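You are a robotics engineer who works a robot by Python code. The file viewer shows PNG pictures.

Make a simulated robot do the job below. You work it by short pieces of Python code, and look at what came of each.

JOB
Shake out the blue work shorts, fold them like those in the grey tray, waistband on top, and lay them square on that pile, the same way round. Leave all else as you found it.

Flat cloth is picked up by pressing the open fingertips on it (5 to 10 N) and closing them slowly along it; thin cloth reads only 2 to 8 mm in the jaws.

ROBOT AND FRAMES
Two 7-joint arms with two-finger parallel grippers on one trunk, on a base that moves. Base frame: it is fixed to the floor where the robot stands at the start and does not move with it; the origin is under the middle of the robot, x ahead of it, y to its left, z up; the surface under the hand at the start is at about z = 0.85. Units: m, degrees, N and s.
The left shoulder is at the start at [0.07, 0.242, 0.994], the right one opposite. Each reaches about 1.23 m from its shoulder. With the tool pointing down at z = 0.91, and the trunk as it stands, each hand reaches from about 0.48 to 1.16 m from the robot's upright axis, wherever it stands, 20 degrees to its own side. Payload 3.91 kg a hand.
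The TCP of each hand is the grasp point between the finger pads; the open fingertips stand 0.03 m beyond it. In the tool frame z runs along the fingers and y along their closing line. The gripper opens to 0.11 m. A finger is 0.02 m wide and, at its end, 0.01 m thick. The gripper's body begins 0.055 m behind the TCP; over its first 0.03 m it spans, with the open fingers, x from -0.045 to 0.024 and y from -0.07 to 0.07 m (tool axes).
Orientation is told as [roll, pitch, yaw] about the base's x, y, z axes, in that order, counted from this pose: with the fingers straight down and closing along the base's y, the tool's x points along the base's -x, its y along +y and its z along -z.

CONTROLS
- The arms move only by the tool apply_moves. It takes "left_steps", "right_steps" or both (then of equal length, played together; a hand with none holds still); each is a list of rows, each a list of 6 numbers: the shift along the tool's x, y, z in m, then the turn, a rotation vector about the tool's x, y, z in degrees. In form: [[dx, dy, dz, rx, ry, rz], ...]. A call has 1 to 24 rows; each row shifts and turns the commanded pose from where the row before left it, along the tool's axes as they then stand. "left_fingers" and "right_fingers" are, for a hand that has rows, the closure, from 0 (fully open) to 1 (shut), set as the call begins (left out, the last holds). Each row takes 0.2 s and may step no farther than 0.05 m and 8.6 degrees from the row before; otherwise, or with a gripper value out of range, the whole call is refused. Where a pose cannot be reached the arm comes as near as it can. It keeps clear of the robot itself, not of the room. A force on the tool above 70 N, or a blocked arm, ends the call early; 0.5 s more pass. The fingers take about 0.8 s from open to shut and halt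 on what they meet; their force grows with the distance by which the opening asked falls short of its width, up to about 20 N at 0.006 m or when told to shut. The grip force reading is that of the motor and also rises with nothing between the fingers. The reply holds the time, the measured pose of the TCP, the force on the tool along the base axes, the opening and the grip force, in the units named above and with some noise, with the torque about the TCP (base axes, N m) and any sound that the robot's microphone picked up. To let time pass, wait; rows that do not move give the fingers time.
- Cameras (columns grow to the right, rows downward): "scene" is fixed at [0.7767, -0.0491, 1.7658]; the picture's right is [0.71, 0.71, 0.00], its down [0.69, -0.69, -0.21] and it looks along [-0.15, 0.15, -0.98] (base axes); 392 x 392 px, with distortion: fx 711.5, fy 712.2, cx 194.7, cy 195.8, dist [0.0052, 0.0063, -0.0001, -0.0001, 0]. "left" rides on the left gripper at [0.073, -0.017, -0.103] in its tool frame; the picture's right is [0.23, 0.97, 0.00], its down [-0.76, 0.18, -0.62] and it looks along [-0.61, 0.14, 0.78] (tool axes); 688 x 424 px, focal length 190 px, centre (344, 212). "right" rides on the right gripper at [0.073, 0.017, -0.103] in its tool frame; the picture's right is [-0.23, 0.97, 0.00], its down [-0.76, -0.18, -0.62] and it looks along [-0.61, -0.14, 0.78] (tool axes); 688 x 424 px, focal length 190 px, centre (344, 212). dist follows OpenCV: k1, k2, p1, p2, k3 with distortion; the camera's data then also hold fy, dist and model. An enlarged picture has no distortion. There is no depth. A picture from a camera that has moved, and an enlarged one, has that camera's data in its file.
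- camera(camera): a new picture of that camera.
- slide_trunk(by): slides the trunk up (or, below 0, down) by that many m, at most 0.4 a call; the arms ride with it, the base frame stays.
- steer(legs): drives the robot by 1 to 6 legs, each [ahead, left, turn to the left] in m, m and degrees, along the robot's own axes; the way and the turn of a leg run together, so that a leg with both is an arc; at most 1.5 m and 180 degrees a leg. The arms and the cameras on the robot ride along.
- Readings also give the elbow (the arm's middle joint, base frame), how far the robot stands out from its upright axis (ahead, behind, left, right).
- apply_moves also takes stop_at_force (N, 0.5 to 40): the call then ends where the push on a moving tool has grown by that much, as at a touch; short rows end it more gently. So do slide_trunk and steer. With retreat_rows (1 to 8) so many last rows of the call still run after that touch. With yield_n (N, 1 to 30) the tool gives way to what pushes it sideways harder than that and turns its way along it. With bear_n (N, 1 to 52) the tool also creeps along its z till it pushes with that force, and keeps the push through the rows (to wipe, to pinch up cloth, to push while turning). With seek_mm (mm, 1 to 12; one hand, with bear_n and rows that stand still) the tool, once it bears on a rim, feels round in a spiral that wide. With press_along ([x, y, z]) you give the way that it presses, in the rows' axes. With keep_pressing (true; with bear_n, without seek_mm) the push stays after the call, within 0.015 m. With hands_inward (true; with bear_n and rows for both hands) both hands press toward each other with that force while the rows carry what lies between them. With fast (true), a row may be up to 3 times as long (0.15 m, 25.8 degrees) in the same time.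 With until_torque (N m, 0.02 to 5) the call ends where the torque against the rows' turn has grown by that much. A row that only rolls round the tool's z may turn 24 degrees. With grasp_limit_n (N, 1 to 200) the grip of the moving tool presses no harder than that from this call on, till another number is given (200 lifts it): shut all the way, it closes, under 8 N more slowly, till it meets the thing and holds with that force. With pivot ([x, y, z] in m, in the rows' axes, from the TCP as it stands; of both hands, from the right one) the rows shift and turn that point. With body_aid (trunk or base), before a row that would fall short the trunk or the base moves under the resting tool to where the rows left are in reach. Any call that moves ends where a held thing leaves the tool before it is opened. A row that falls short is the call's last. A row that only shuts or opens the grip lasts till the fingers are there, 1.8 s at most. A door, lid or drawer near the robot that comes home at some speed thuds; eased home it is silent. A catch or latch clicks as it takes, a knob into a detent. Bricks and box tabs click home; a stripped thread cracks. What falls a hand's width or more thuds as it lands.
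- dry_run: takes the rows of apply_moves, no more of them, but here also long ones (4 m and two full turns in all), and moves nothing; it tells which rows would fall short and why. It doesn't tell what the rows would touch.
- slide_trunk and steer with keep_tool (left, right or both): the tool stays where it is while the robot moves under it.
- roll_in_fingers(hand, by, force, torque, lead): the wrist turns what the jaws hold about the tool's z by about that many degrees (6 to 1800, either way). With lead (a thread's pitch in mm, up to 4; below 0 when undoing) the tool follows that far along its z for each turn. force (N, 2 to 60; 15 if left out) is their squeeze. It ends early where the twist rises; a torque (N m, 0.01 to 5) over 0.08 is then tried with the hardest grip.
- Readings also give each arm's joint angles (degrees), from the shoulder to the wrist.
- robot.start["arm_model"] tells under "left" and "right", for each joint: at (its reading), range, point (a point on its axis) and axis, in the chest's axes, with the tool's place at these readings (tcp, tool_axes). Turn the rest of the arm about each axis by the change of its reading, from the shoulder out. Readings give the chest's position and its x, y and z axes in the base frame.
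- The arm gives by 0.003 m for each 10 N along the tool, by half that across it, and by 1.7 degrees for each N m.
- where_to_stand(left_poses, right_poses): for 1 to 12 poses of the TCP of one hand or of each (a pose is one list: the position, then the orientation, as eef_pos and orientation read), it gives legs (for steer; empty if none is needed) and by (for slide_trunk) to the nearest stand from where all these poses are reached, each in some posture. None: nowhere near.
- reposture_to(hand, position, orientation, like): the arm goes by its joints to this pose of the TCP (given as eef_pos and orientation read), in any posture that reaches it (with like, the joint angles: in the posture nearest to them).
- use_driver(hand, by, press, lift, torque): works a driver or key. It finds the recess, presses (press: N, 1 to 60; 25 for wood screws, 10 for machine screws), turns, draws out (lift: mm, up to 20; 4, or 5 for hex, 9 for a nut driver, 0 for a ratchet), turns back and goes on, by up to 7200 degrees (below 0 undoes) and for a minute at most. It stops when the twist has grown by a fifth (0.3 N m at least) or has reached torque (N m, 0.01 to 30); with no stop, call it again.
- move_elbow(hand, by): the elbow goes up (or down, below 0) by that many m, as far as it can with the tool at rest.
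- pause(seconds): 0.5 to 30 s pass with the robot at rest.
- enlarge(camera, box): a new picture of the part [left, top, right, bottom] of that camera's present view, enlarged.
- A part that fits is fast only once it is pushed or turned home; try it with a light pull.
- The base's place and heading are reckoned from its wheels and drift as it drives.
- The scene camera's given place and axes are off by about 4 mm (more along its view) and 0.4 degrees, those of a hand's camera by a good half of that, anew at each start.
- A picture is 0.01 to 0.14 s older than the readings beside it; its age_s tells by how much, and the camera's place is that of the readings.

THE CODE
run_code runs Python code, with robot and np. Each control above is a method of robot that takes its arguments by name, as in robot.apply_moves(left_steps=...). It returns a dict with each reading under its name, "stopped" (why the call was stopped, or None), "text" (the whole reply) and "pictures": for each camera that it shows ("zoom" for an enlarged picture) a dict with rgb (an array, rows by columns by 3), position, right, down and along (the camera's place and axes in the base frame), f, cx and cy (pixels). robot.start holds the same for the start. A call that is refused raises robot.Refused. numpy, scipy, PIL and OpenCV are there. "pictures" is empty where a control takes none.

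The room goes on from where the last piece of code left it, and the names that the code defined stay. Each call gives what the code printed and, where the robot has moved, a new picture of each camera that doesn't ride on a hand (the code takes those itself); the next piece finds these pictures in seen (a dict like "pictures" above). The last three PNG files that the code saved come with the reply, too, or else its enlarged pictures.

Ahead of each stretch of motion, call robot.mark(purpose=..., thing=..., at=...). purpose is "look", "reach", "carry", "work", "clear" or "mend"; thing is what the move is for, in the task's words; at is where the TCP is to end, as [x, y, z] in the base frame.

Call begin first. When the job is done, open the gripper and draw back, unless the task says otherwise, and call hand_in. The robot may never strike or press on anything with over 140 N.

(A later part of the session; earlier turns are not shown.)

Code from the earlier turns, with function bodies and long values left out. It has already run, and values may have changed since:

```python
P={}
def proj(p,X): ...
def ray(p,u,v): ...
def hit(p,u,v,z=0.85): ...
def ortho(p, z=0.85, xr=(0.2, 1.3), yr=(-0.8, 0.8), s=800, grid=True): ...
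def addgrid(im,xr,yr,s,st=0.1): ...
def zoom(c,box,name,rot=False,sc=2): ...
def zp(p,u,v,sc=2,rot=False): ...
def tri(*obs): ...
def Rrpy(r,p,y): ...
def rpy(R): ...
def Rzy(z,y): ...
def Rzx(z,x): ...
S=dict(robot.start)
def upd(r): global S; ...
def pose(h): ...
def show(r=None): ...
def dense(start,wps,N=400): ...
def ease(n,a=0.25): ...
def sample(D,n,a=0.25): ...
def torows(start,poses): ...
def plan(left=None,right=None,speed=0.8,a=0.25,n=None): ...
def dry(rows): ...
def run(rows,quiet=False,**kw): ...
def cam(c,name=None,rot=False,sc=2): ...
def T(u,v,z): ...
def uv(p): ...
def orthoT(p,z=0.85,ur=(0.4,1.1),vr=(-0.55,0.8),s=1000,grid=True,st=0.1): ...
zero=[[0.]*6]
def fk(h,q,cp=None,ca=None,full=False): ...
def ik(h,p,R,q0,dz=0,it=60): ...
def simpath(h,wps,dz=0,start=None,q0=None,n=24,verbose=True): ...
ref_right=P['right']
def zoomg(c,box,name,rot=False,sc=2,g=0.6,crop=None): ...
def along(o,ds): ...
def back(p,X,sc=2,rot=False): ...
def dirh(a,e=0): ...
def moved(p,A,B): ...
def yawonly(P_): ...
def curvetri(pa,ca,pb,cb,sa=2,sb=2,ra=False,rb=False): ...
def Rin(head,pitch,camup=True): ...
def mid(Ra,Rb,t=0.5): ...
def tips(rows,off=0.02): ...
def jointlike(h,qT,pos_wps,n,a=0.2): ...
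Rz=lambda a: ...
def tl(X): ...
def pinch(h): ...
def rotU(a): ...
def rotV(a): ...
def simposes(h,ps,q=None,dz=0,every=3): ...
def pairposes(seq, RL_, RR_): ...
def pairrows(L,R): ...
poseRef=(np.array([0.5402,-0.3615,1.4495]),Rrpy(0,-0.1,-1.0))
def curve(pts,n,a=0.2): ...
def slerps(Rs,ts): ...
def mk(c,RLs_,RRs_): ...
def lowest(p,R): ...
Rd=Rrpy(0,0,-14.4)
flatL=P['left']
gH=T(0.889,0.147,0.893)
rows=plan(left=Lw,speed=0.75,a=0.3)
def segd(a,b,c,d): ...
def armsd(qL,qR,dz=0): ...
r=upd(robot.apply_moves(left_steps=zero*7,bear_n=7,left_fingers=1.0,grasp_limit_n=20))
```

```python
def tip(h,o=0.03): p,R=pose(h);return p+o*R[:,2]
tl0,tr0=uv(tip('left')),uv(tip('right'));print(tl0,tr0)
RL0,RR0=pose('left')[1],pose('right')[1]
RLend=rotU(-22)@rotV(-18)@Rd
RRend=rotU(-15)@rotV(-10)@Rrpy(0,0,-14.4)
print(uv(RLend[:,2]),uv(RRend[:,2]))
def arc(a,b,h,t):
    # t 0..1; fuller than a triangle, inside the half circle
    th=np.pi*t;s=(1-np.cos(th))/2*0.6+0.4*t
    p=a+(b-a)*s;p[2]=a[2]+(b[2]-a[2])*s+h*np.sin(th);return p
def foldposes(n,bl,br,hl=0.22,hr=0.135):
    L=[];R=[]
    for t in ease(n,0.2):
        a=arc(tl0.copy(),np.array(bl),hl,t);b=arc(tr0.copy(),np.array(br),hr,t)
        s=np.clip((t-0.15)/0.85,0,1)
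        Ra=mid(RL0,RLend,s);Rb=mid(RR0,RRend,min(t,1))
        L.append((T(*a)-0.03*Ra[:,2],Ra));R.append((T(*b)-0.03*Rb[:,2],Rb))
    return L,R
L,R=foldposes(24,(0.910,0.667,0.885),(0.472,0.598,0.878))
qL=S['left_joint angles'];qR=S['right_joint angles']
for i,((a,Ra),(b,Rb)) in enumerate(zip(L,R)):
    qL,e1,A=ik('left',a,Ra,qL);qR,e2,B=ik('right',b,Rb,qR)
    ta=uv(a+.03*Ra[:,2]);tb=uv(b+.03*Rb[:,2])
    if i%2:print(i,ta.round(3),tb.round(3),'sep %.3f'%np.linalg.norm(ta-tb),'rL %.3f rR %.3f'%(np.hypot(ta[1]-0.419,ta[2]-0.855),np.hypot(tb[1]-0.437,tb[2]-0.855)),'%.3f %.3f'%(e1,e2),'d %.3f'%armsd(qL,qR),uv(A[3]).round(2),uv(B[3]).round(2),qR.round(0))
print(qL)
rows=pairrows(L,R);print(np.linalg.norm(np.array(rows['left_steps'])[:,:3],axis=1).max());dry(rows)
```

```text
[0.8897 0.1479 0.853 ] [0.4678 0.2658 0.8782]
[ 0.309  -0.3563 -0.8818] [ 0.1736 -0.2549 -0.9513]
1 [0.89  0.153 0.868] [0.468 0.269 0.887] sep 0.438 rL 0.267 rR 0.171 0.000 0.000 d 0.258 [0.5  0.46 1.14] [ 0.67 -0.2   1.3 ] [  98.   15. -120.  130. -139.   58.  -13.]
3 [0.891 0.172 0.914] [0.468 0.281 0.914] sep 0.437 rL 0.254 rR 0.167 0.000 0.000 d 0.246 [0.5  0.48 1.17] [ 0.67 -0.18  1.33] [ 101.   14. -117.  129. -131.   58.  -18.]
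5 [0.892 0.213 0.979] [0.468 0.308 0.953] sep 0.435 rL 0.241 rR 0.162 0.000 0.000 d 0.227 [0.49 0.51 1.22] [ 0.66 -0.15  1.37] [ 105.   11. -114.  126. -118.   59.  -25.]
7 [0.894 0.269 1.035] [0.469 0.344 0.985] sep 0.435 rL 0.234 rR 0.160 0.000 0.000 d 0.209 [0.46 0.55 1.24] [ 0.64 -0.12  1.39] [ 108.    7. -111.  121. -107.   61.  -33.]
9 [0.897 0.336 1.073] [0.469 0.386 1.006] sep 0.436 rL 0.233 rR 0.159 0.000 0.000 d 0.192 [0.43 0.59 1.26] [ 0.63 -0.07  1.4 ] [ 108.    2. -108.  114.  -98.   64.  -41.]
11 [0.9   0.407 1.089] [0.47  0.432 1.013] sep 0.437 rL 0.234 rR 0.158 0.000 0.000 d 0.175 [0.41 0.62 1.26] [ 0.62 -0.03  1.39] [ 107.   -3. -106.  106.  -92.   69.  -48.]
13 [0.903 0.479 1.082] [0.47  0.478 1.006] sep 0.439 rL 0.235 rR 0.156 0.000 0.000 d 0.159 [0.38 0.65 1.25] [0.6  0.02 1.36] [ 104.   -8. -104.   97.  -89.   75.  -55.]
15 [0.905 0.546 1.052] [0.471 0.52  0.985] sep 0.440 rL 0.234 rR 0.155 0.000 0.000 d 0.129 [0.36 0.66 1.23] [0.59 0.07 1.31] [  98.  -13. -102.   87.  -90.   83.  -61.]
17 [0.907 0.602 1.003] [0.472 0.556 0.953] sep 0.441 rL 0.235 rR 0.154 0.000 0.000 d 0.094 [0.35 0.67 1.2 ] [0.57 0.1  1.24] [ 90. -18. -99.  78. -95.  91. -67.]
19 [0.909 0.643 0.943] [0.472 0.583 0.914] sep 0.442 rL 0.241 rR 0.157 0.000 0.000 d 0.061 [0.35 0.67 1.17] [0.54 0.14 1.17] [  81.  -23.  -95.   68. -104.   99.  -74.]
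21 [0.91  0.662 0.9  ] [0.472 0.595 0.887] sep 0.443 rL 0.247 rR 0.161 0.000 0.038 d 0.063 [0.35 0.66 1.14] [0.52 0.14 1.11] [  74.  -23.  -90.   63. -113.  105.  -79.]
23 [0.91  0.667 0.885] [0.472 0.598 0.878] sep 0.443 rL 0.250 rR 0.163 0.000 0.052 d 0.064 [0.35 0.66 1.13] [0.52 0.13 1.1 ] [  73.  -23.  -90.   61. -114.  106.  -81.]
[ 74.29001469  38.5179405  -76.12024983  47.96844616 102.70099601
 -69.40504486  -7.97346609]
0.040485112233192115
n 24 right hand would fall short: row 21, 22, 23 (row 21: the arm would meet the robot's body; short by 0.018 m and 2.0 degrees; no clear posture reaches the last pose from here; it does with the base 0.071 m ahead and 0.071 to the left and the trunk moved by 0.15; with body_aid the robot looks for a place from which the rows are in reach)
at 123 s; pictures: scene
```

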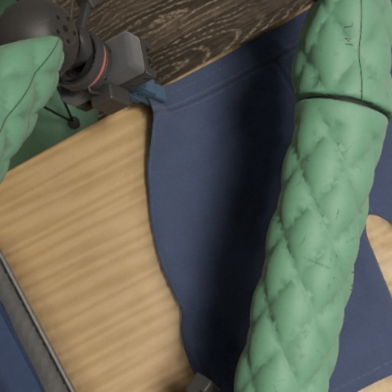

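```python
c102=moved(ref_right,poseRef,(np.array([1.0198,-0.0068,1.4525]),Rrpy(37.8,52.0,-73.1)))
print('locker corner',uv(hit(*zp(c102,237,450),z=0)),'side',uv(hit(*zp(c102,75,462),z=0)),'far',uv(hit(*zp(c102,308,215),z=0)))
print(S['robot x, y, heading'],S['chest position'],S['chest axes'])
import copy
class at_base:
    def __init__(s,u,v,head,dz=0): s.a=(u,v,head,dz)
    def __enter__(s):
        s.old=(S['chest position'],S['chest axes']);u,v,h,dz=s.a
        h0=S['robot x, y, heading'][2];M=Rz(h-h0);b0=np.array([*S['robot x, y, heading'][:2],0])
        S['chest position']=list(T(u,v,dz)+M@(np.array(s.old[0])-b0));S['chest axes']=(M@np.array(s.old[1]).T).T.tolist()
    def __exit__(s,*a): S['chest position'],S['chest axes']=s.old
for base in [(0.03,0.25,0),(0.03,0.32,0),(0.03,0.32,10),(0.03,0.38,-5)]:
    print(base)
    qL=S['left_joint angles'];qR=S['right_joint angles']
    for (a,Ra),(b,Rb) in list(zip(L,R))[:10]:
        qL,e1,A=ik('left',a,Ra,qL);qR,e2,B=ik('right',b,Rb,qR)
    for f in np.linspace(0,1,8):
        with at_base(*(np.array(base)*f)):
            qL,e1,A=ik('left',*L[9],qL);qR,e2,B=ik('right',*R[9],qR)
    with at_base(*base):
        for i,((a,Ra),(b,Rb)) in enumerate(zip(L,R)):
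            if i<9: continue
            qL,e1,A=ik('left',a,Ra,qL);qR,e2,B=ik('right',b,Rb,qR)
            if i in(9,16,23):print(' ',i,'%.3f %.3f'%(e1,e2),'d %.3f'%armsd(qL,qR),uv(A[3]).round(2),uv(B[3]).round(2),qL.round(0),qR.round(0))
```

```text
locker corner [-0.3087  0.7762 -0.    ] side [-0.7367  0.7618  0.    ] far [-0.3099  1.9037  0.    ]
[-0.0001, -0.0013, 0.1] [0.0126, 0.0001, 1.2441] [[0.9999, -0.0001, -0.0102], [0.0001, 1.0, -0.0001], [0.0102, 0.0001, 0.9999]]
(0.03, 0.25, 0)
  9 0.000 0.000 d 0.308 [0.53 0.72 1.28] [ 0.68 -0.06  1.37] [ 94.  14. -90.  79.  93. -83.  52.] [ 106.   28. -108.  143. -108.   71.  -37.]
  16 0.000 0.000 d 0.243 [0.42 0.89 1.22] [0.68 0.15 1.36] [ 87.  34. -86.  83.  93. -72.  36.] [ 103.    5. -107.  119.  -92.   79.  -49.]
  23 0.000 0.000 d 0.226 [0.37 0.92 1.14] [0.66 0.25 1.27] [ 75.  40. -84.  78.  93. -59.  24.] [  94.   -5. -111.  105.  -91.   86.  -58.]
(0.03, 0.32, 0)
  9 0.000 0.051 d 0.325 [0.55 0.74 1.28] [ 0.66 -0.08  1.34] [ 94.   8. -90.  76.  93. -83.  55.] [ 104.   38. -108.  144. -110.   73.  -41.]
  16 0.000 0.000 d 0.273 [0.45 0.93 1.22] [0.69 0.16 1.34] [ 87.  30. -87.  85.  91. -72.  42.] [ 102.   12. -107.  127.  -95.   82.  -48.]
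  23 0.000 0.000 d 0.253 [0.4  0.97 1.13] [0.68 0.26 1.28] [ 75.  37. -85.  82.  89. -58.  31.] [  95.    1. -112.  113.  -94.   86.  -55.]
(0.03, 0.32, 10)
  9 0.000 0.108 d 0.260 [0.52 0.71 1.28] [ 0.69 -0.08  1.31] [ 94.  -5. -90.  68.  94. -83.  50.] [ 102.   50. -107.  144. -111.   78.  -39.]
  16 0.000 0.000 d 0.276 [0.43 0.9  1.22] [0.73 0.18 1.32] [ 87.  16. -86.  77.  91. -72.  38.] [ 100.   23. -107.  132.  -97.   85.  -43.]
  23 0.000 0.000 d 0.240 [0.38 0.93 1.12] [0.72 0.28 1.27] [ 76.  23. -85.  73.  90. -60.  26.] [  94.   11. -112.  118.  -95.   87.  -50.]
(0.03, 0.38, -5)
  9 0.000 0.072 d 0.333 [0.59 0.77 1.28] [ 0.61 -0.12  1.33] [ 94.   9. -91.  77.  92. -83.  60.] [ 103.   43. -107.  144. -110.   73.  -49.]
  16 0.000 0.000 d 0.294 [0.49 0.97 1.23] [0.68 0.14 1.33] [ 87.  33. -87.  89.  89. -71.  49.] [ 101.   14. -106.  131.  -97.   82.  -50.]
  23 0.000 0.000 d 0.274 [0.43 1.02 1.14] [0.67 0.26 1.28] [ 76.  41. -86.  87.  86. -56.  39.] [  95.    2. -112.  118.  -96.   86.  -56.]
at 123 s; pictures: none, as the robot has not moved
```

```python
def foldat(ts,bl,br,hl=0.22,hr=0.135):
    L=[];R=[]
    for t in ts:
        a=arc(tl0.copy(),np.array(bl),hl,t);b=arc(tr0.copy(),np.array(br),hr,t)
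        s=np.clip((t-0.15)/0.85,0,1)
        Ra=mid(RL0,RLend,s);Rb=mid(RR0,RRend,min(t,1))
        L.append((T(*a)-0.03*Ra[:,2],Ra));R.append((T(*b)-0.03*Rb[:,2],Rb))
    return L,R
bl,br=(0.910,0.667,0.885),(0.472,0.598,0.878)
La,Ra_=foldat(0.52*ease(14,0.25),bl,br)
rows=pairrows(La,Ra_);dry(rows)
qL=S['left_joint angles'];qR=S['right_joint angles']
for a,b in zip(La,Ra_): qL,e1,A=ik('left',*a,qL);qR,e2,B=ik('right',*b,qR)
for f in np.linspace(0,1,6):
    with at_base(-0.035*f,0.25*f,0):
        qL,e1,A=ik('left',*La[-1],qL);qR,e2,B=ik('right',*Ra_[-1],qR);print(round(e1,4),round(e2,4),qR.round(0),'d %.3f'%armsd(qL,qR))
with at_base(-0.035,0.25,0):
    for a,b in zip(*foldat(np.linspace(0.52,1,6),bl,br)):
        qL,e1,A=ik('left',*a,qL);qR,e2,B=ik('right',*b,qR);print(round(e1,4),round(e2,4),qL.round(0),qR.round(0),'d %.3f'%armsd(qL,qR))
robot.mark(purpose='work',thing='blue work shorts (fold leg onto leg)',at=La[-1][0].round(3).tolist())
run(rows,grasp_limit_n=200)
cam('left','l.png',True);cam('right','r.png',True)
```

```text
n 14 every row is in reach
0.0 0.0 [ 106.   -4. -105.  104.  -92.   71.  -50.] d 0.173
0.0 0.0 [ 107.    1. -106.  110.  -93.   71.  -48.] d 0.194
0.0 0.0 [ 107.    6. -107.  116.  -94.   70.  -48.] d 0.215
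0.0 0.0 [ 108.   11. -108.  121.  -96.   70.  -47.] d 0.237
0.0 0.0 [ 108.   17. -108.  126.  -97.   70.  -48.] d 0.259
0.0 0.0 [ 108.   23. -109.  130.  -98.   71.  -49.] d 0.281
0.0 0.0 [ 93.  16. -88.  70.  94. -81.  41.] [ 107.   23. -109.  130.  -99.   71.  -49.] d 0.281
0.0 0.0 [ 91.  21. -87.  71.  94. -79.  37.] [ 107.   17. -108.  124.  -95.   74.  -52.] d 0.265
0.0 0.0 [ 88.  26. -85.  71.  93. -75.  33.] [ 105.   11. -109.  118.  -92.   77.  -55.] d 0.251
0.0 0.0 [ 85.  29. -84.  70.  93. -71.  28.] [ 103.    5. -110.  112.  -91.   79.  -58.] d 0.238
0.0 0.0 [ 80.  32. -83.  69.  94. -66.  23.] [  99.    1. -111.  106.  -90.   82.  -61.] d 0.216
0.0 0.0 [ 75.  32. -82.  66.  95. -61.  17.] [  96.   -3. -113.  100.  -91.   84.  -65.] d 0.192
t 126.9 stopped None
  left [0.9747, 0.1895, 1.1144] [-9.6, -7.4, -12.3] F [-0.1, -0.4, -0.9] w 0.0103 g 17.3 q [87.2, 33.2, -77.5, 73.9, 89.2, -88.6, 27.3] elb [0.542, 0.509, 1.23]
  right [0.5591, 0.309, 1.0413] [8.2, -10.2, -23.3] F [0.3, -0.2, -0.4] w 0.0034 g 19.4 q [115.9, -6.4, -112.2, 105.5, -84.5, 60.6, -48.5] elb [0.556, -0.148, 1.465]
at 127 s; pictures: scene, l.png, r.png
```

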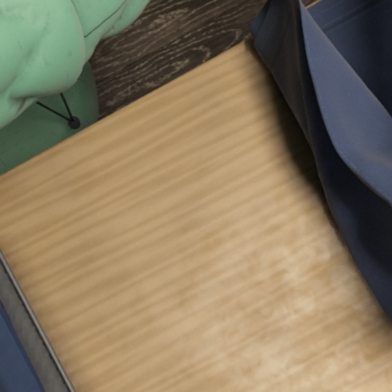

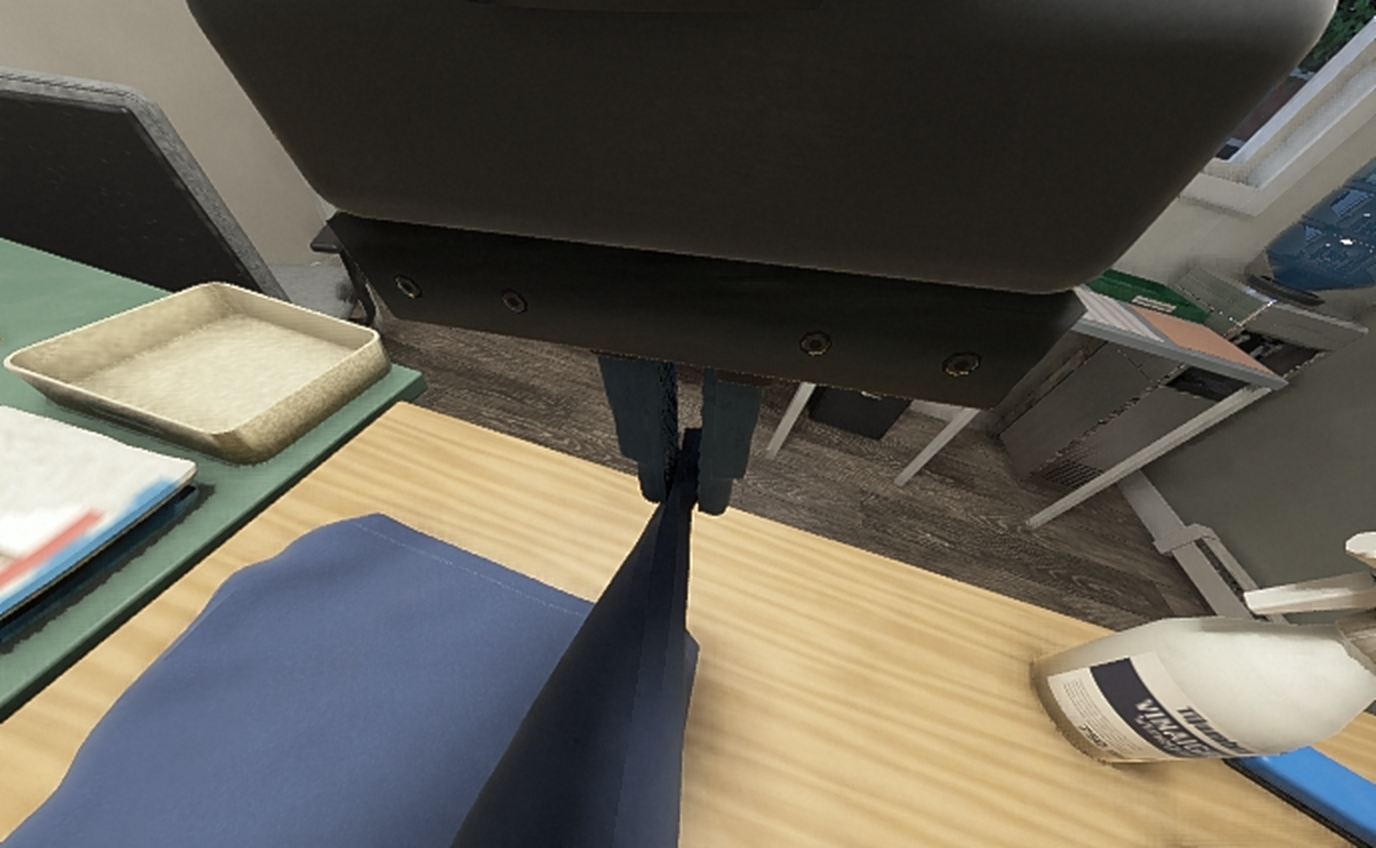

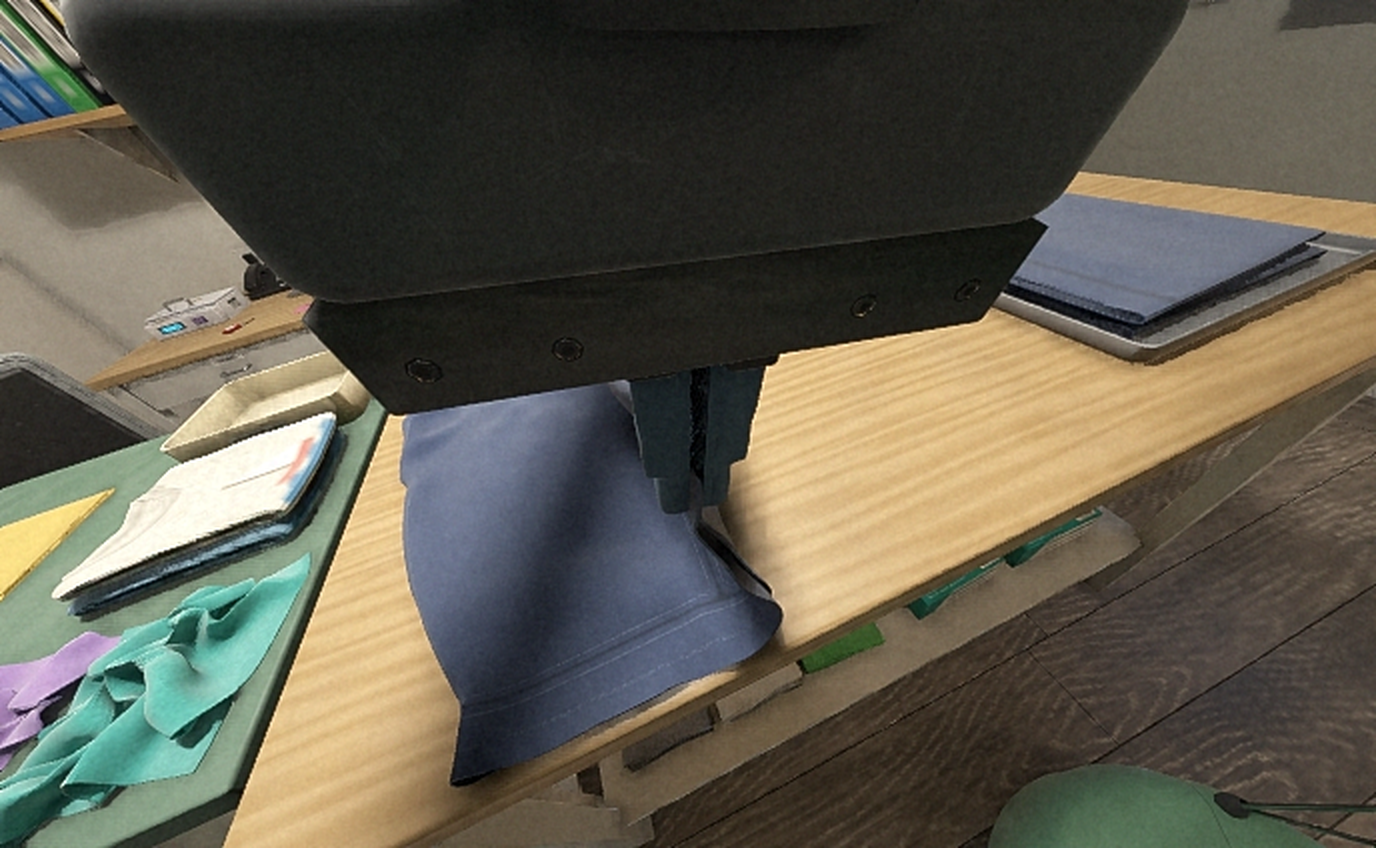

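```python
a1,b1=P['left'],P['right']
print('hem corner',[uv(hit(*zp(a1,*q,2,True),z=0.856)) for q in[(380,514),(320,528)]],'tablecorner',uv(hit(*zp(a1,396,402,2,True))))
print('waist corner',[uv(hit(*zp(b1,*q,2,True),z=0.856)) for q in[(451,784),(462,712)]])
d=T(-0.035,0.25,0)
r=upd(robot.steer(legs=[[float(d[0]),float(d[1]),0]],keep_tool='both'));show(r);print(S['robot x, y, heading'])
a2=cam('left','l.png',True);b2=cam('right','r.png',True)
```

```text
hem corner [array([0.9317, 0.6722, 0.856 ]), array([0.9053, 0.7046, 0.856 ])] tablecorner [1.0552 0.7625 0.85  ]
waist corner [array([0.4578, 0.6236, 0.856 ]), array([0.4927, 0.62  , 0.856 ])]
t 133.4 stopped None
  left [0.9756, 0.1914, 1.115] [-9.6, -7.4, -12.2] F [-0.2, -0.5, -1.0] w 0.0103 g 18.4 q [88.3, 15.9, -79.2, 71.2, 86.7, -86.9, 41.8] elb [0.628, 0.608, 1.235]
  right [0.5596, 0.3097, 1.0416] [8.2, -10.1, -23.2] F [0.2, -0.1, -0.5] w 0.0034 g 19.9 q [121.3, 17.4, -120.3, 131.3, -94.2, 56.9, -46.2] elb [0.559, -0.121, 1.501]
[0.0298, 0.2488, 0.3]
at 134 s; pictures: scene, l.png, r.png
```

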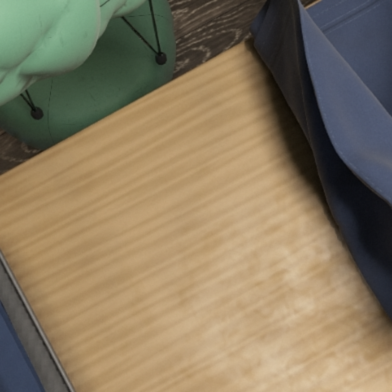

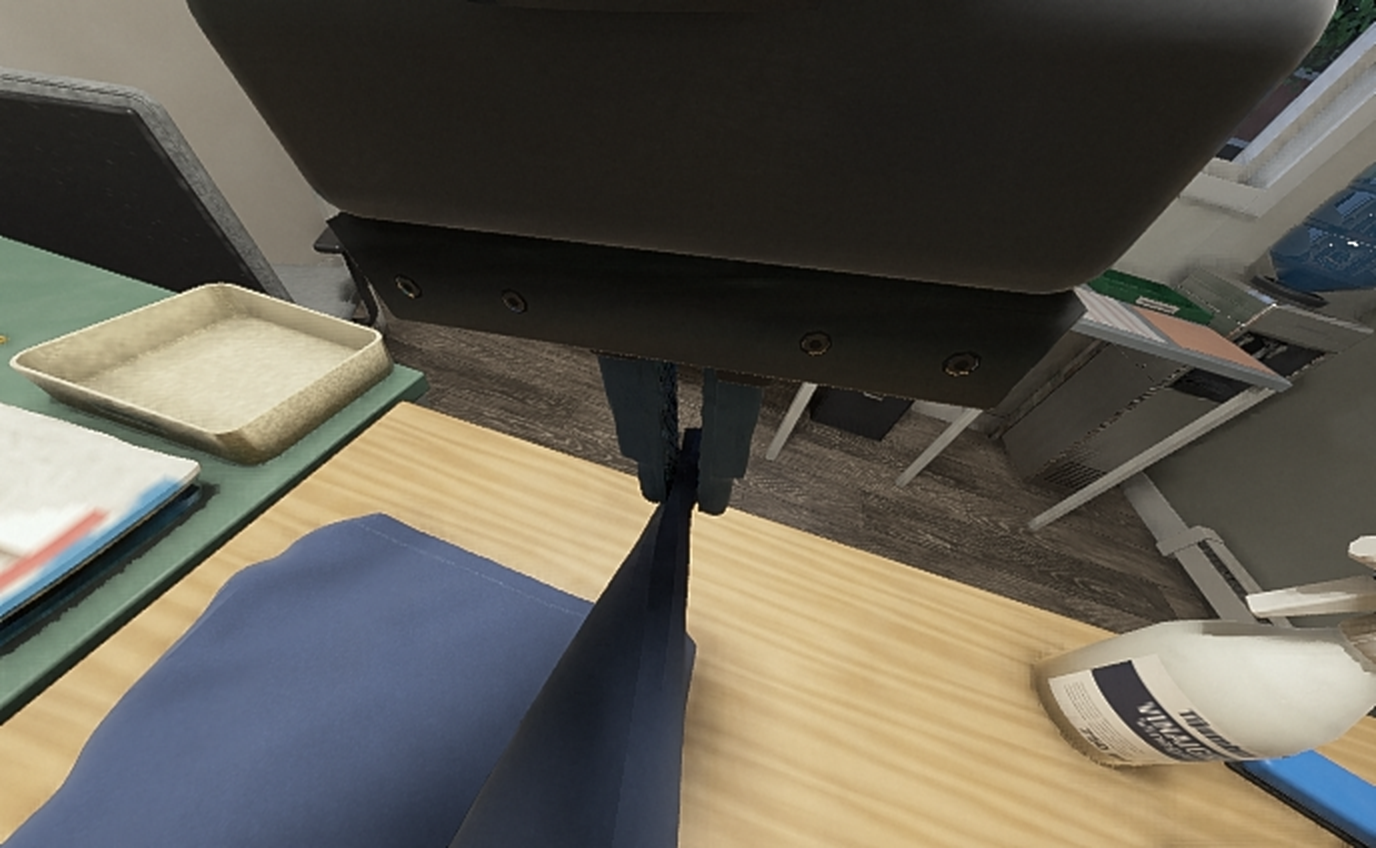

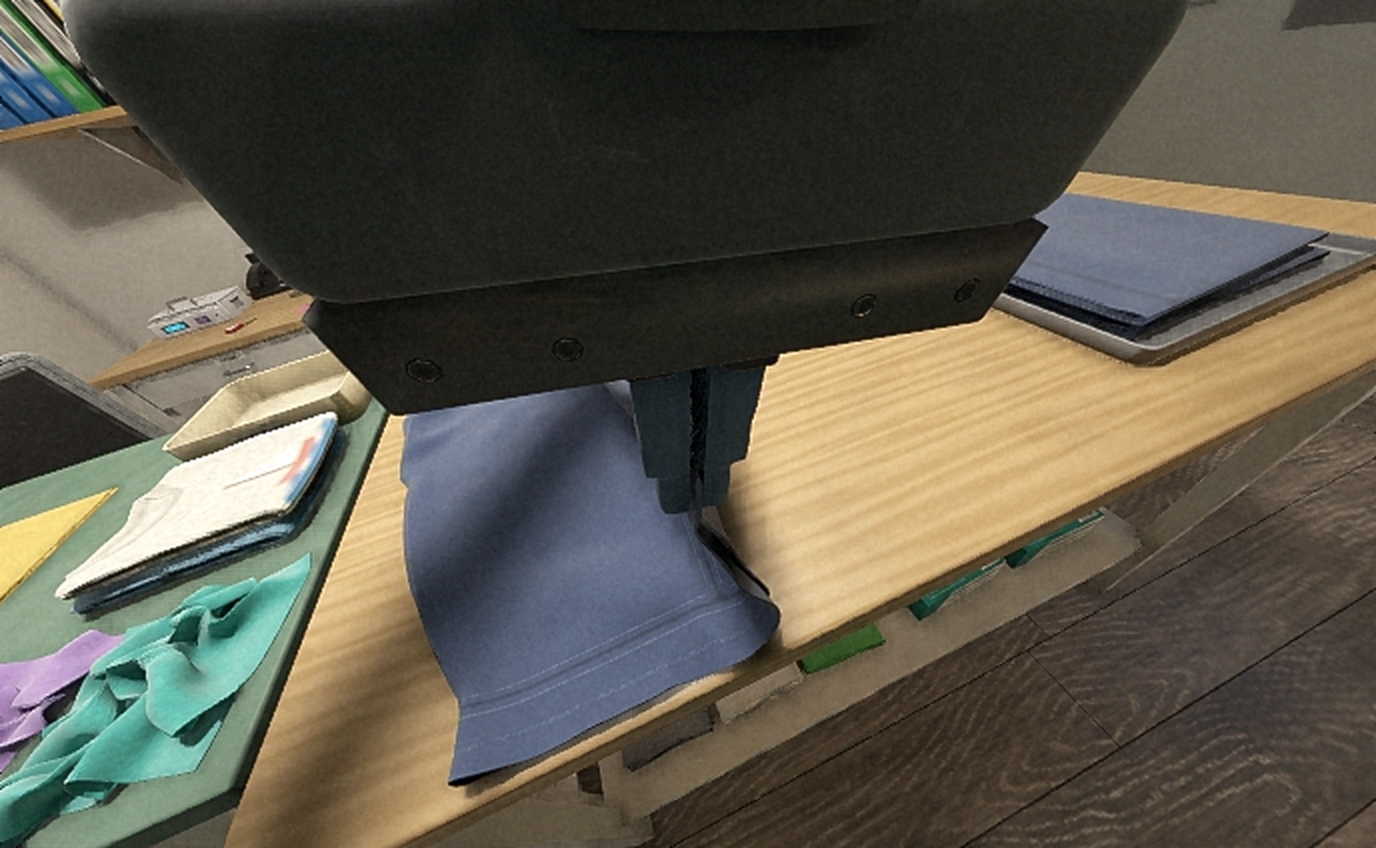

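```python
RRend=rotU(-12)@rotV(-8)@Rrpy(0,0,-14.4)
bl,br=(0.909,0.673,0.877),(0.471,0.601,0.872)
Lb,Rb_=foldat(0.52+0.48*ease(15,0.3),bl,br)
rows=pairrows(Lb,Rb_);r=dry(rows)
if 'every row' in r['text']:
    robot.mark(purpose='work',thing='blue work shorts (fold leg onto leg)',at=Lb[-1][0].round(3).tolist())
    run(rows)
    cam('left','l.png',True);cam('right','r.png',True);cam('scene')
    orthoT(P['scene'],0.86,(0.4,1.1),(-0.05,0.8),1300).save('o.png')
```

```text
n 15 every row is in reach
t 137.3 stopped None
  left [1.0412, 0.4406, 0.9032] [-23.0, -16.8, -7.4] F [0.2, -0.7, -0.3] w 0.004 g 4.8 q [70.8, 32.6, -73.1, 67.7, 87.6, -65.1, 18.2] elb [0.549, 0.756, 1.098]
  right [0.6029, 0.4728, 0.9014] [-11.8, -7.9, -12.6] F [0.0, -0.3, 0.1] w 0.0034 g 20.0 q [107.5, -7.1, -122.6, 102.7, -81.0, 67.1, -64.2] elb [0.614, 0.108, 1.386]
at 137 s; pictures: scene, l.png, r.png, o.png
```

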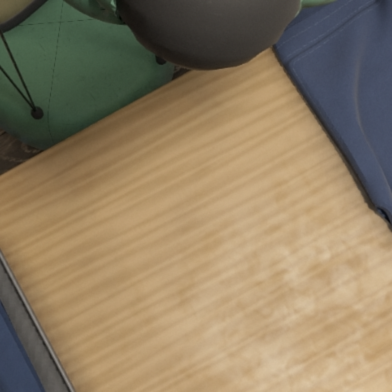

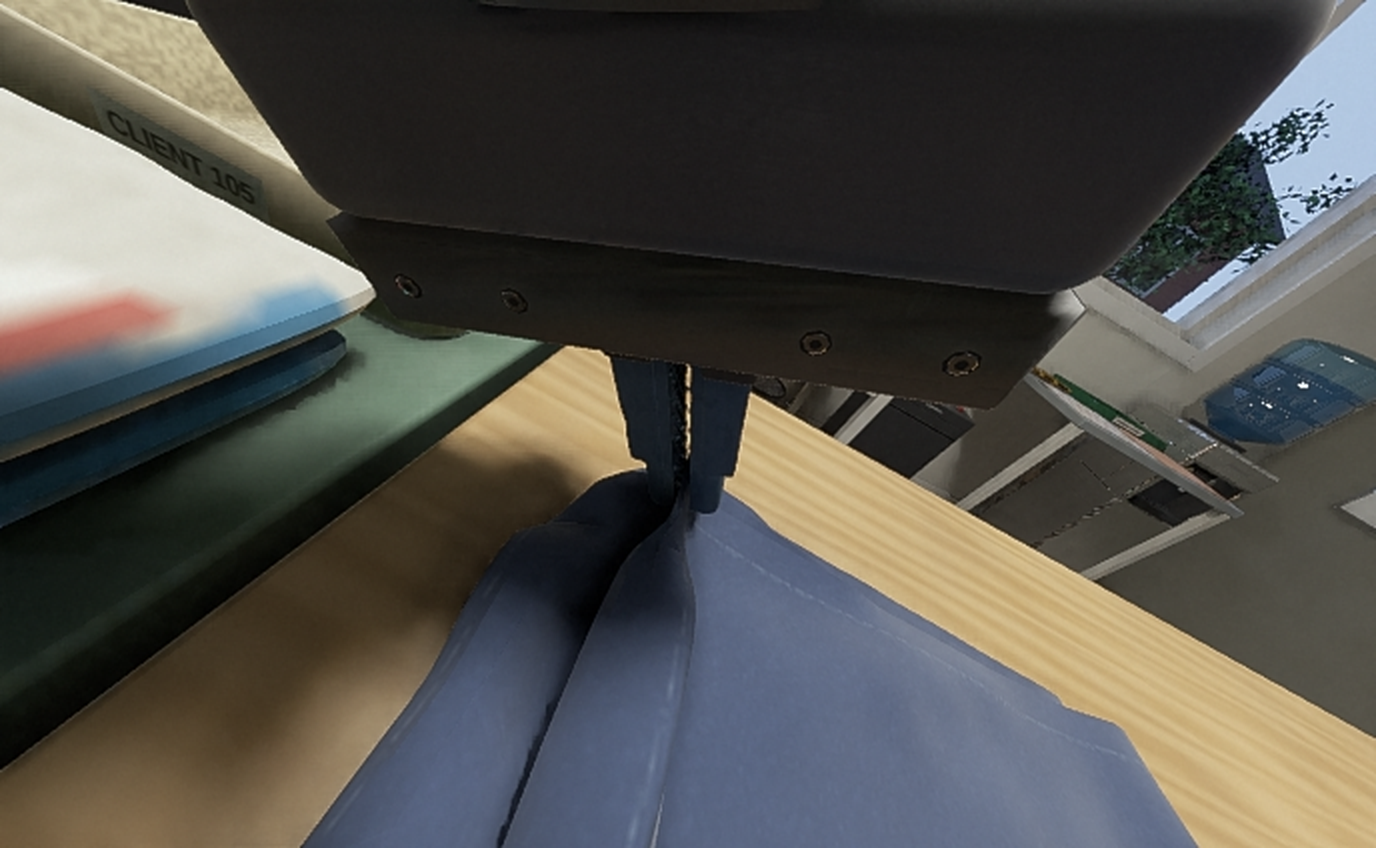

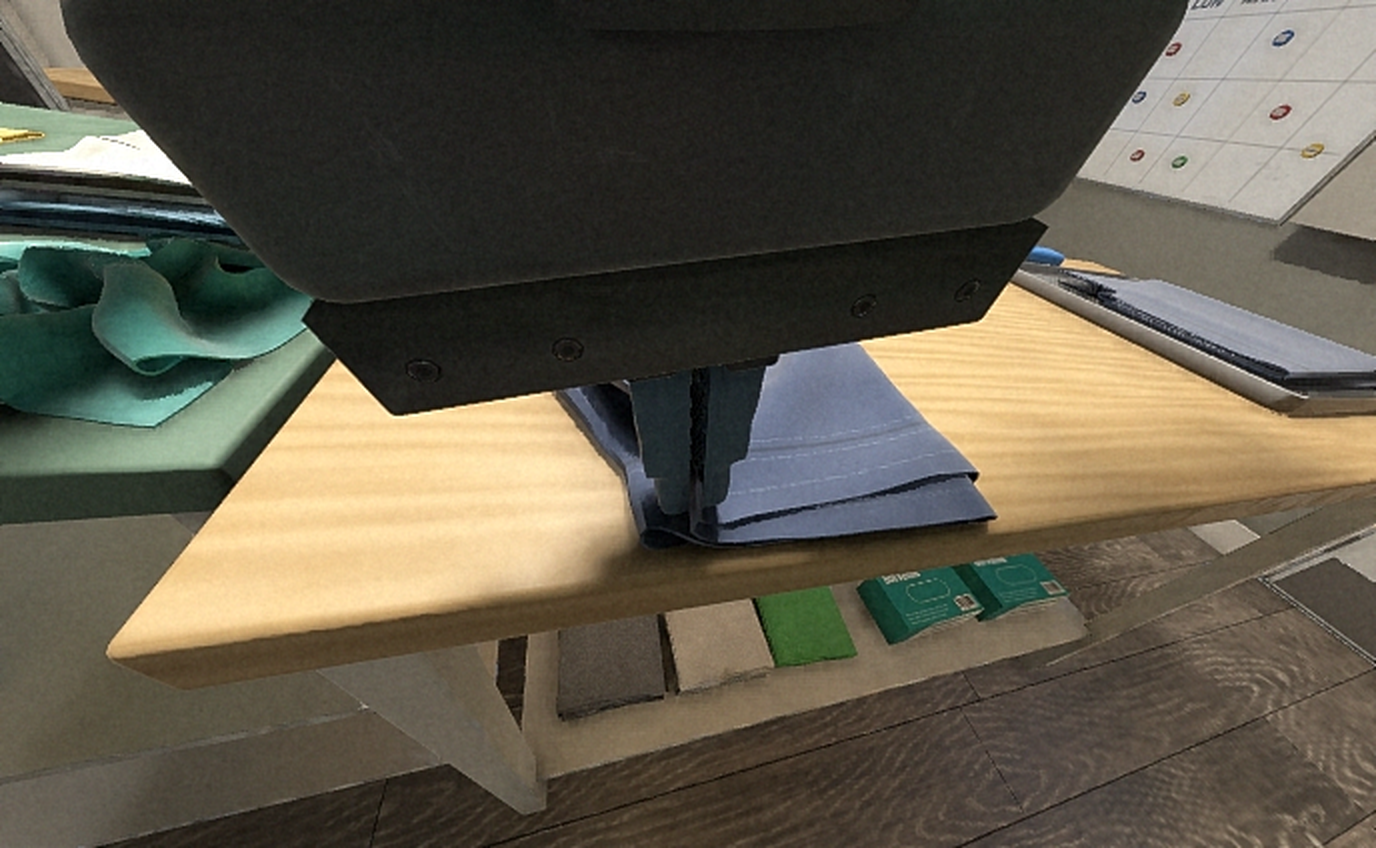

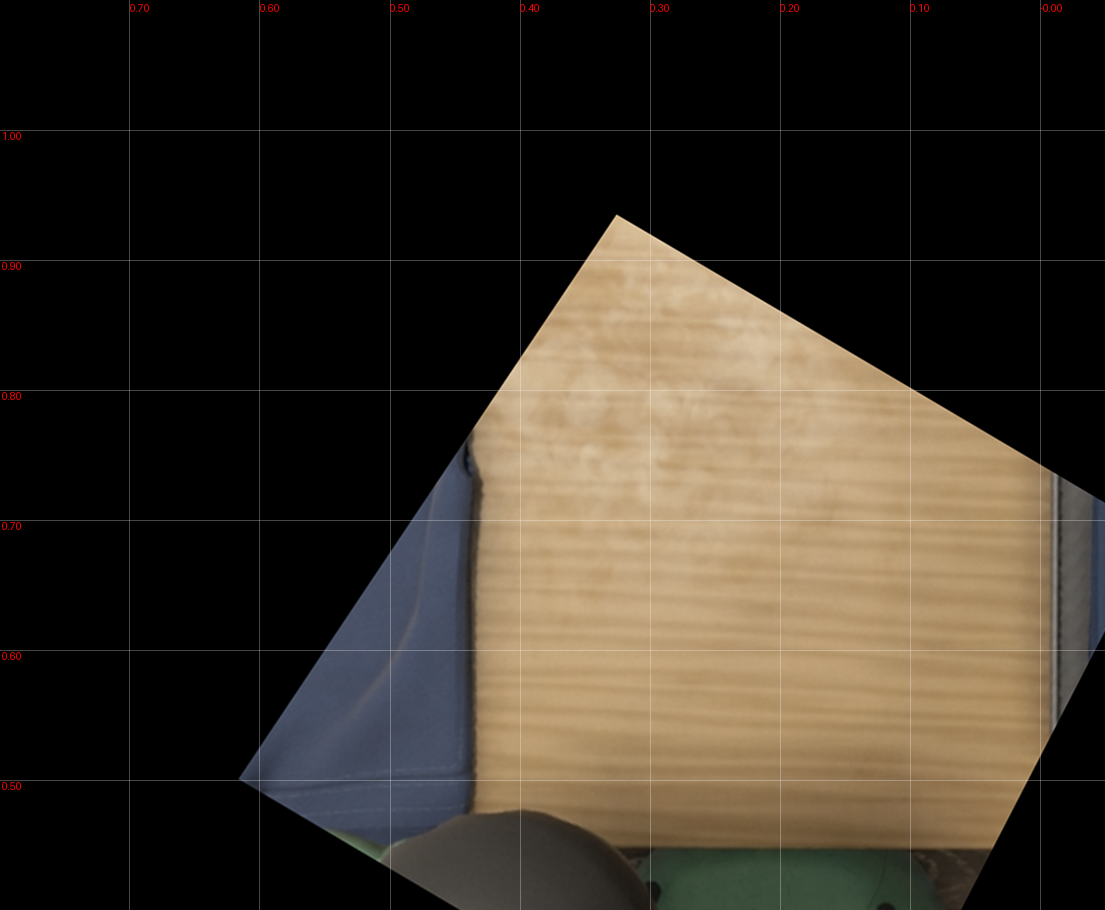

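```python
n1=zoomg('left',[280,60,470,220],'a.png',rot=True,g=0.6)
n2=zoomg('right',[180,130,420,240],'b.png',rot=True,g=0.6)
orthoT(P['left'],0.862,(0.75,1.0),(0.4,0.8),2500,st=0.05).save('o.png')
```

```text
at 137 s; pictures: a.png, b.png, o.png
```

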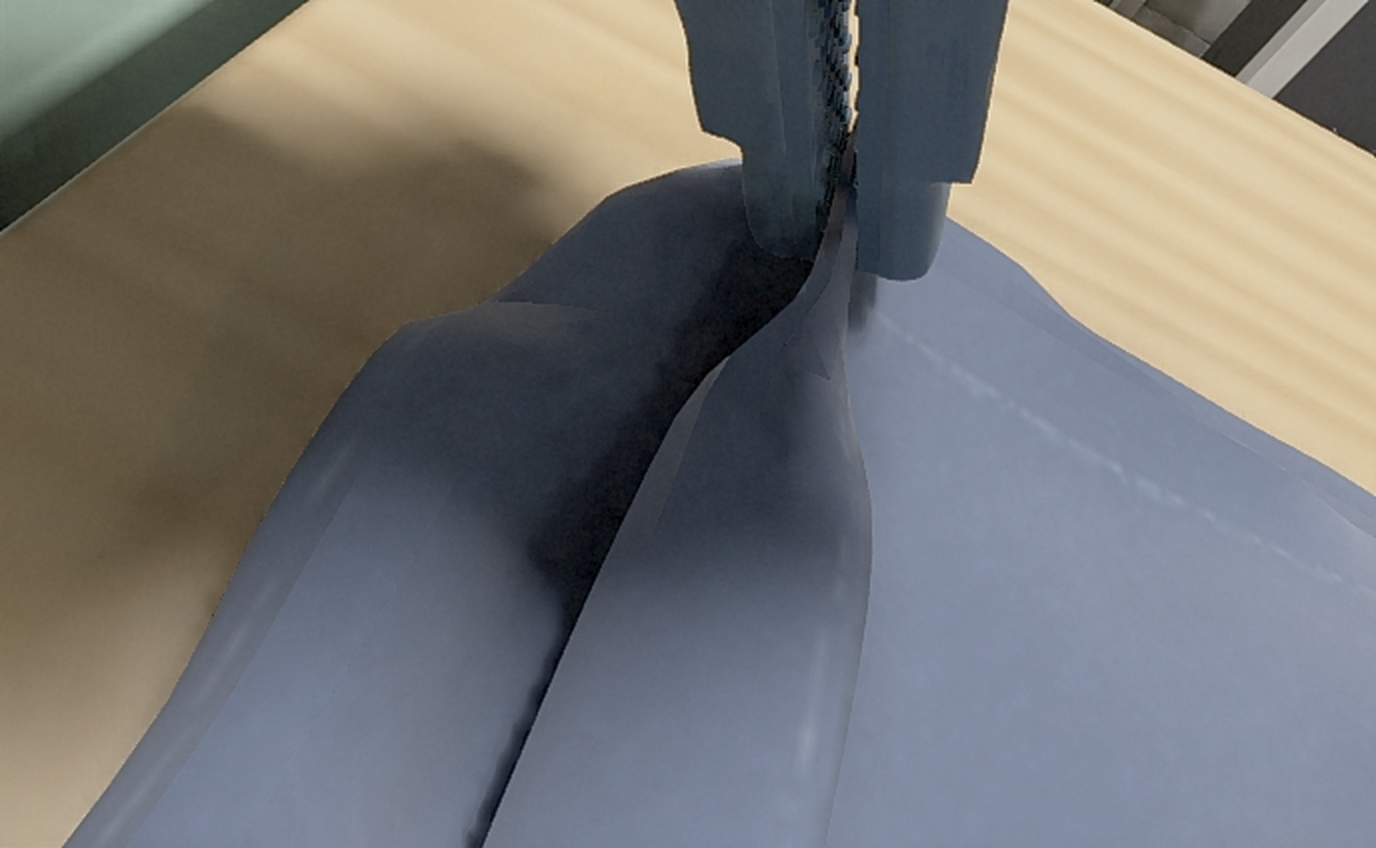

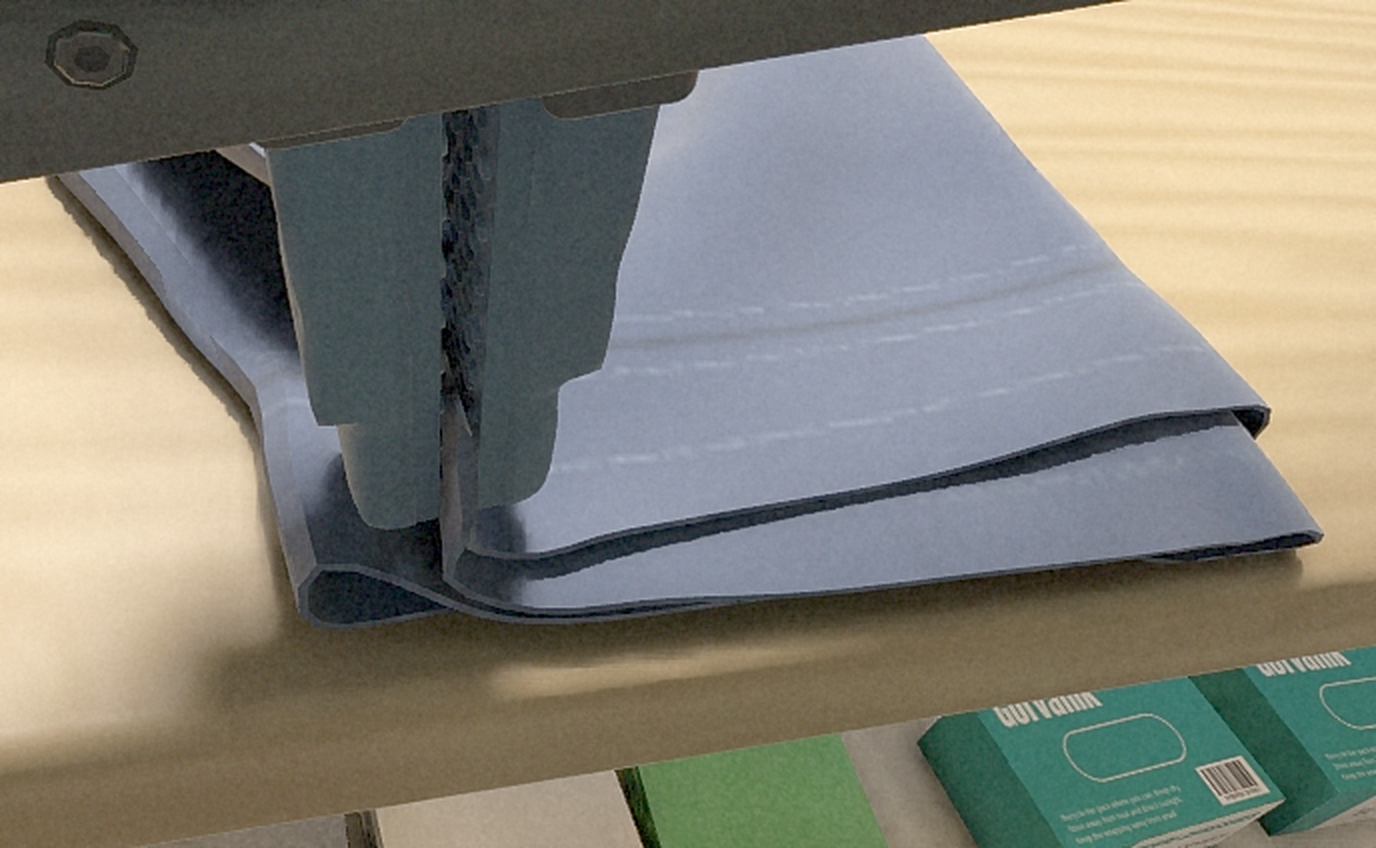

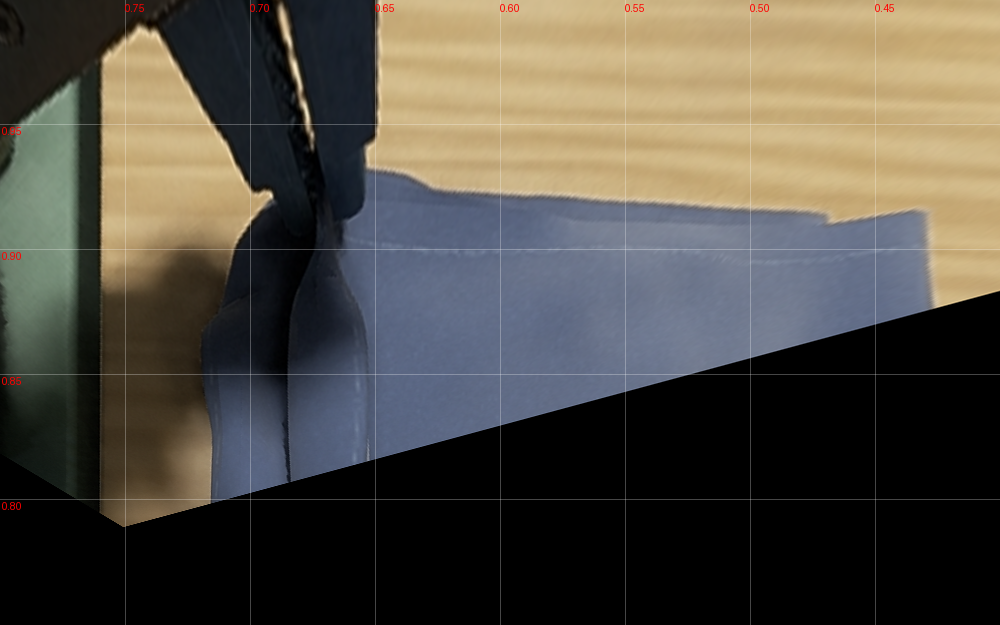

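```python
X,e=tri(zp(a2,200,465,2,True),zp(P['left'],375,292,2,True));print('shirt far corner',uv(X),e)
X,e=tri(zp(flatL,457,397,2,True),zp(a1,196,465,2,True));print('shirt far corner',uv(X),e)
X,e=tri(zp(flatL,385,490,2,True),zp(b1,290,512,2,True));print('shirt near corner',uv(X),e)
RL3=rotU(-45)@rotV(-12)@Rd;RR3=rotU(-25)@rotV(-8)@Rd
pL3=T(0.908,0.694,0.885)-0.03*RL3[:,2];pR3=T(0.471,0.603,0.872)-0.03*RR3[:,2]
print(lowest(pL3,RL3).round(3))
qL,_=simpath('left',[(pL3,RL3)]);qR,_=simpath('right',[(pR3,RR3)]);print(armsd(qL,qR),armsd(S['left_joint angles'],S['right_joint angles']))
rows=plan(left=[(pL3,RL3)],right=[(pR3,RR3)],speed=0.6);dry(rows)
```

```text
shirt far corner [0.9127 0.8089 0.8844] [0. 0.]
shirt far corner [0.9152 0.8207 0.8682] [0.0041 0.0041]
shirt near corner [0.7482 0.8085 0.8708] [0.0007 0.0007]
[[0.934 0.71  1.   ]
 [0.928 0.731 1.021]
 [0.934 0.809 0.901]
 [0.928 0.83  0.922]
 [0.867 0.7   0.99 ]
 [0.861 0.72  1.01 ]
 [0.867 0.799 0.891]
 [0.861 0.82  0.912]
 [0.809 0.775 0.941]
 [0.918 0.687 0.895]
 [0.918 0.704 0.878]
 [0.898 0.684 0.892]
 [0.898 0.701 0.875]]
left err 0.0000 worst 0.0000 [ 66.  28. -60.  51. 107. -76.   2.] elb [0.56 0.72 1.06] wr [1.05 0.61 1.04]
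right err 0.0000 worst 0.0001 [  95.   -7. -114.   94.  -84.   92.  -69.] elb [0.64 0.11 1.28] wr [0.6  0.56 1.07]
0.1459188689344609 0.20244778961004292
n 7 every row is in reach
at 137 s; pictures: scene
```

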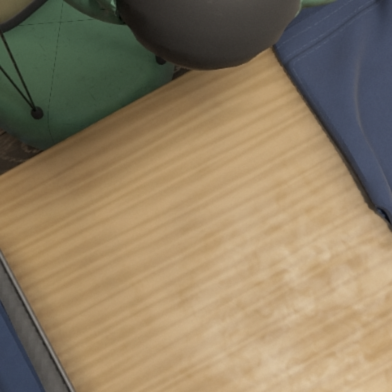

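```python
RL3=rotU(-40)@rotV(-15)@Rd
pL3=T(0.908,0.695,0.892)-0.03*RL3[:,2]
print(lowest(pL3,RL3).round(3)[[2,3,6,7,8]])
qL,_=simpath('left',[(pL3,RL3)]);print(armsd(qL,S['right_joint angles']))
robot.mark(purpose='work',thing='blue work shorts (fold leg onto leg)',at=pL3.round(3).tolist())
run(plan(left=[(pL3,RL3)],speed=0.6))
cam('left','l.png',True)
```

```text
[[0.93  0.809 0.919]
 [0.922 0.828 0.941]
 [0.863 0.797 0.905]
 [0.855 0.816 0.927]
 [0.803 0.765 0.951]]
left err 0.0000 worst 0.0000 [ 67.  30. -63.  56. 103. -71.   6.] elb [0.55 0.74 1.07] wr [1.03 0.59 1.05]
0.21009415156549896
t 138.7 stopped None
  left [1.0496, 0.4666, 0.914] [-41.1, -11.2, -4.6] F [-0.5, -1.3, -1.1] w 0.004 g 4.3 q [67.5, 31.6, -64.8, 58.7, 104.8, -70.1, 6.9] elb [0.546, 0.75, 1.076]
  right [0.6031, 0.4727, 0.9014] [-11.8, -7.9, -12.6] F [-0.1, -0.5, -0.1] w 0.0034 g 20.1 q [107.6, -7.0, -122.6, 102.8, -81.0, 67.2, -64.2] elb [0.613, 0.107, 1.386]
at 139 s; pictures: scene, l.png
```

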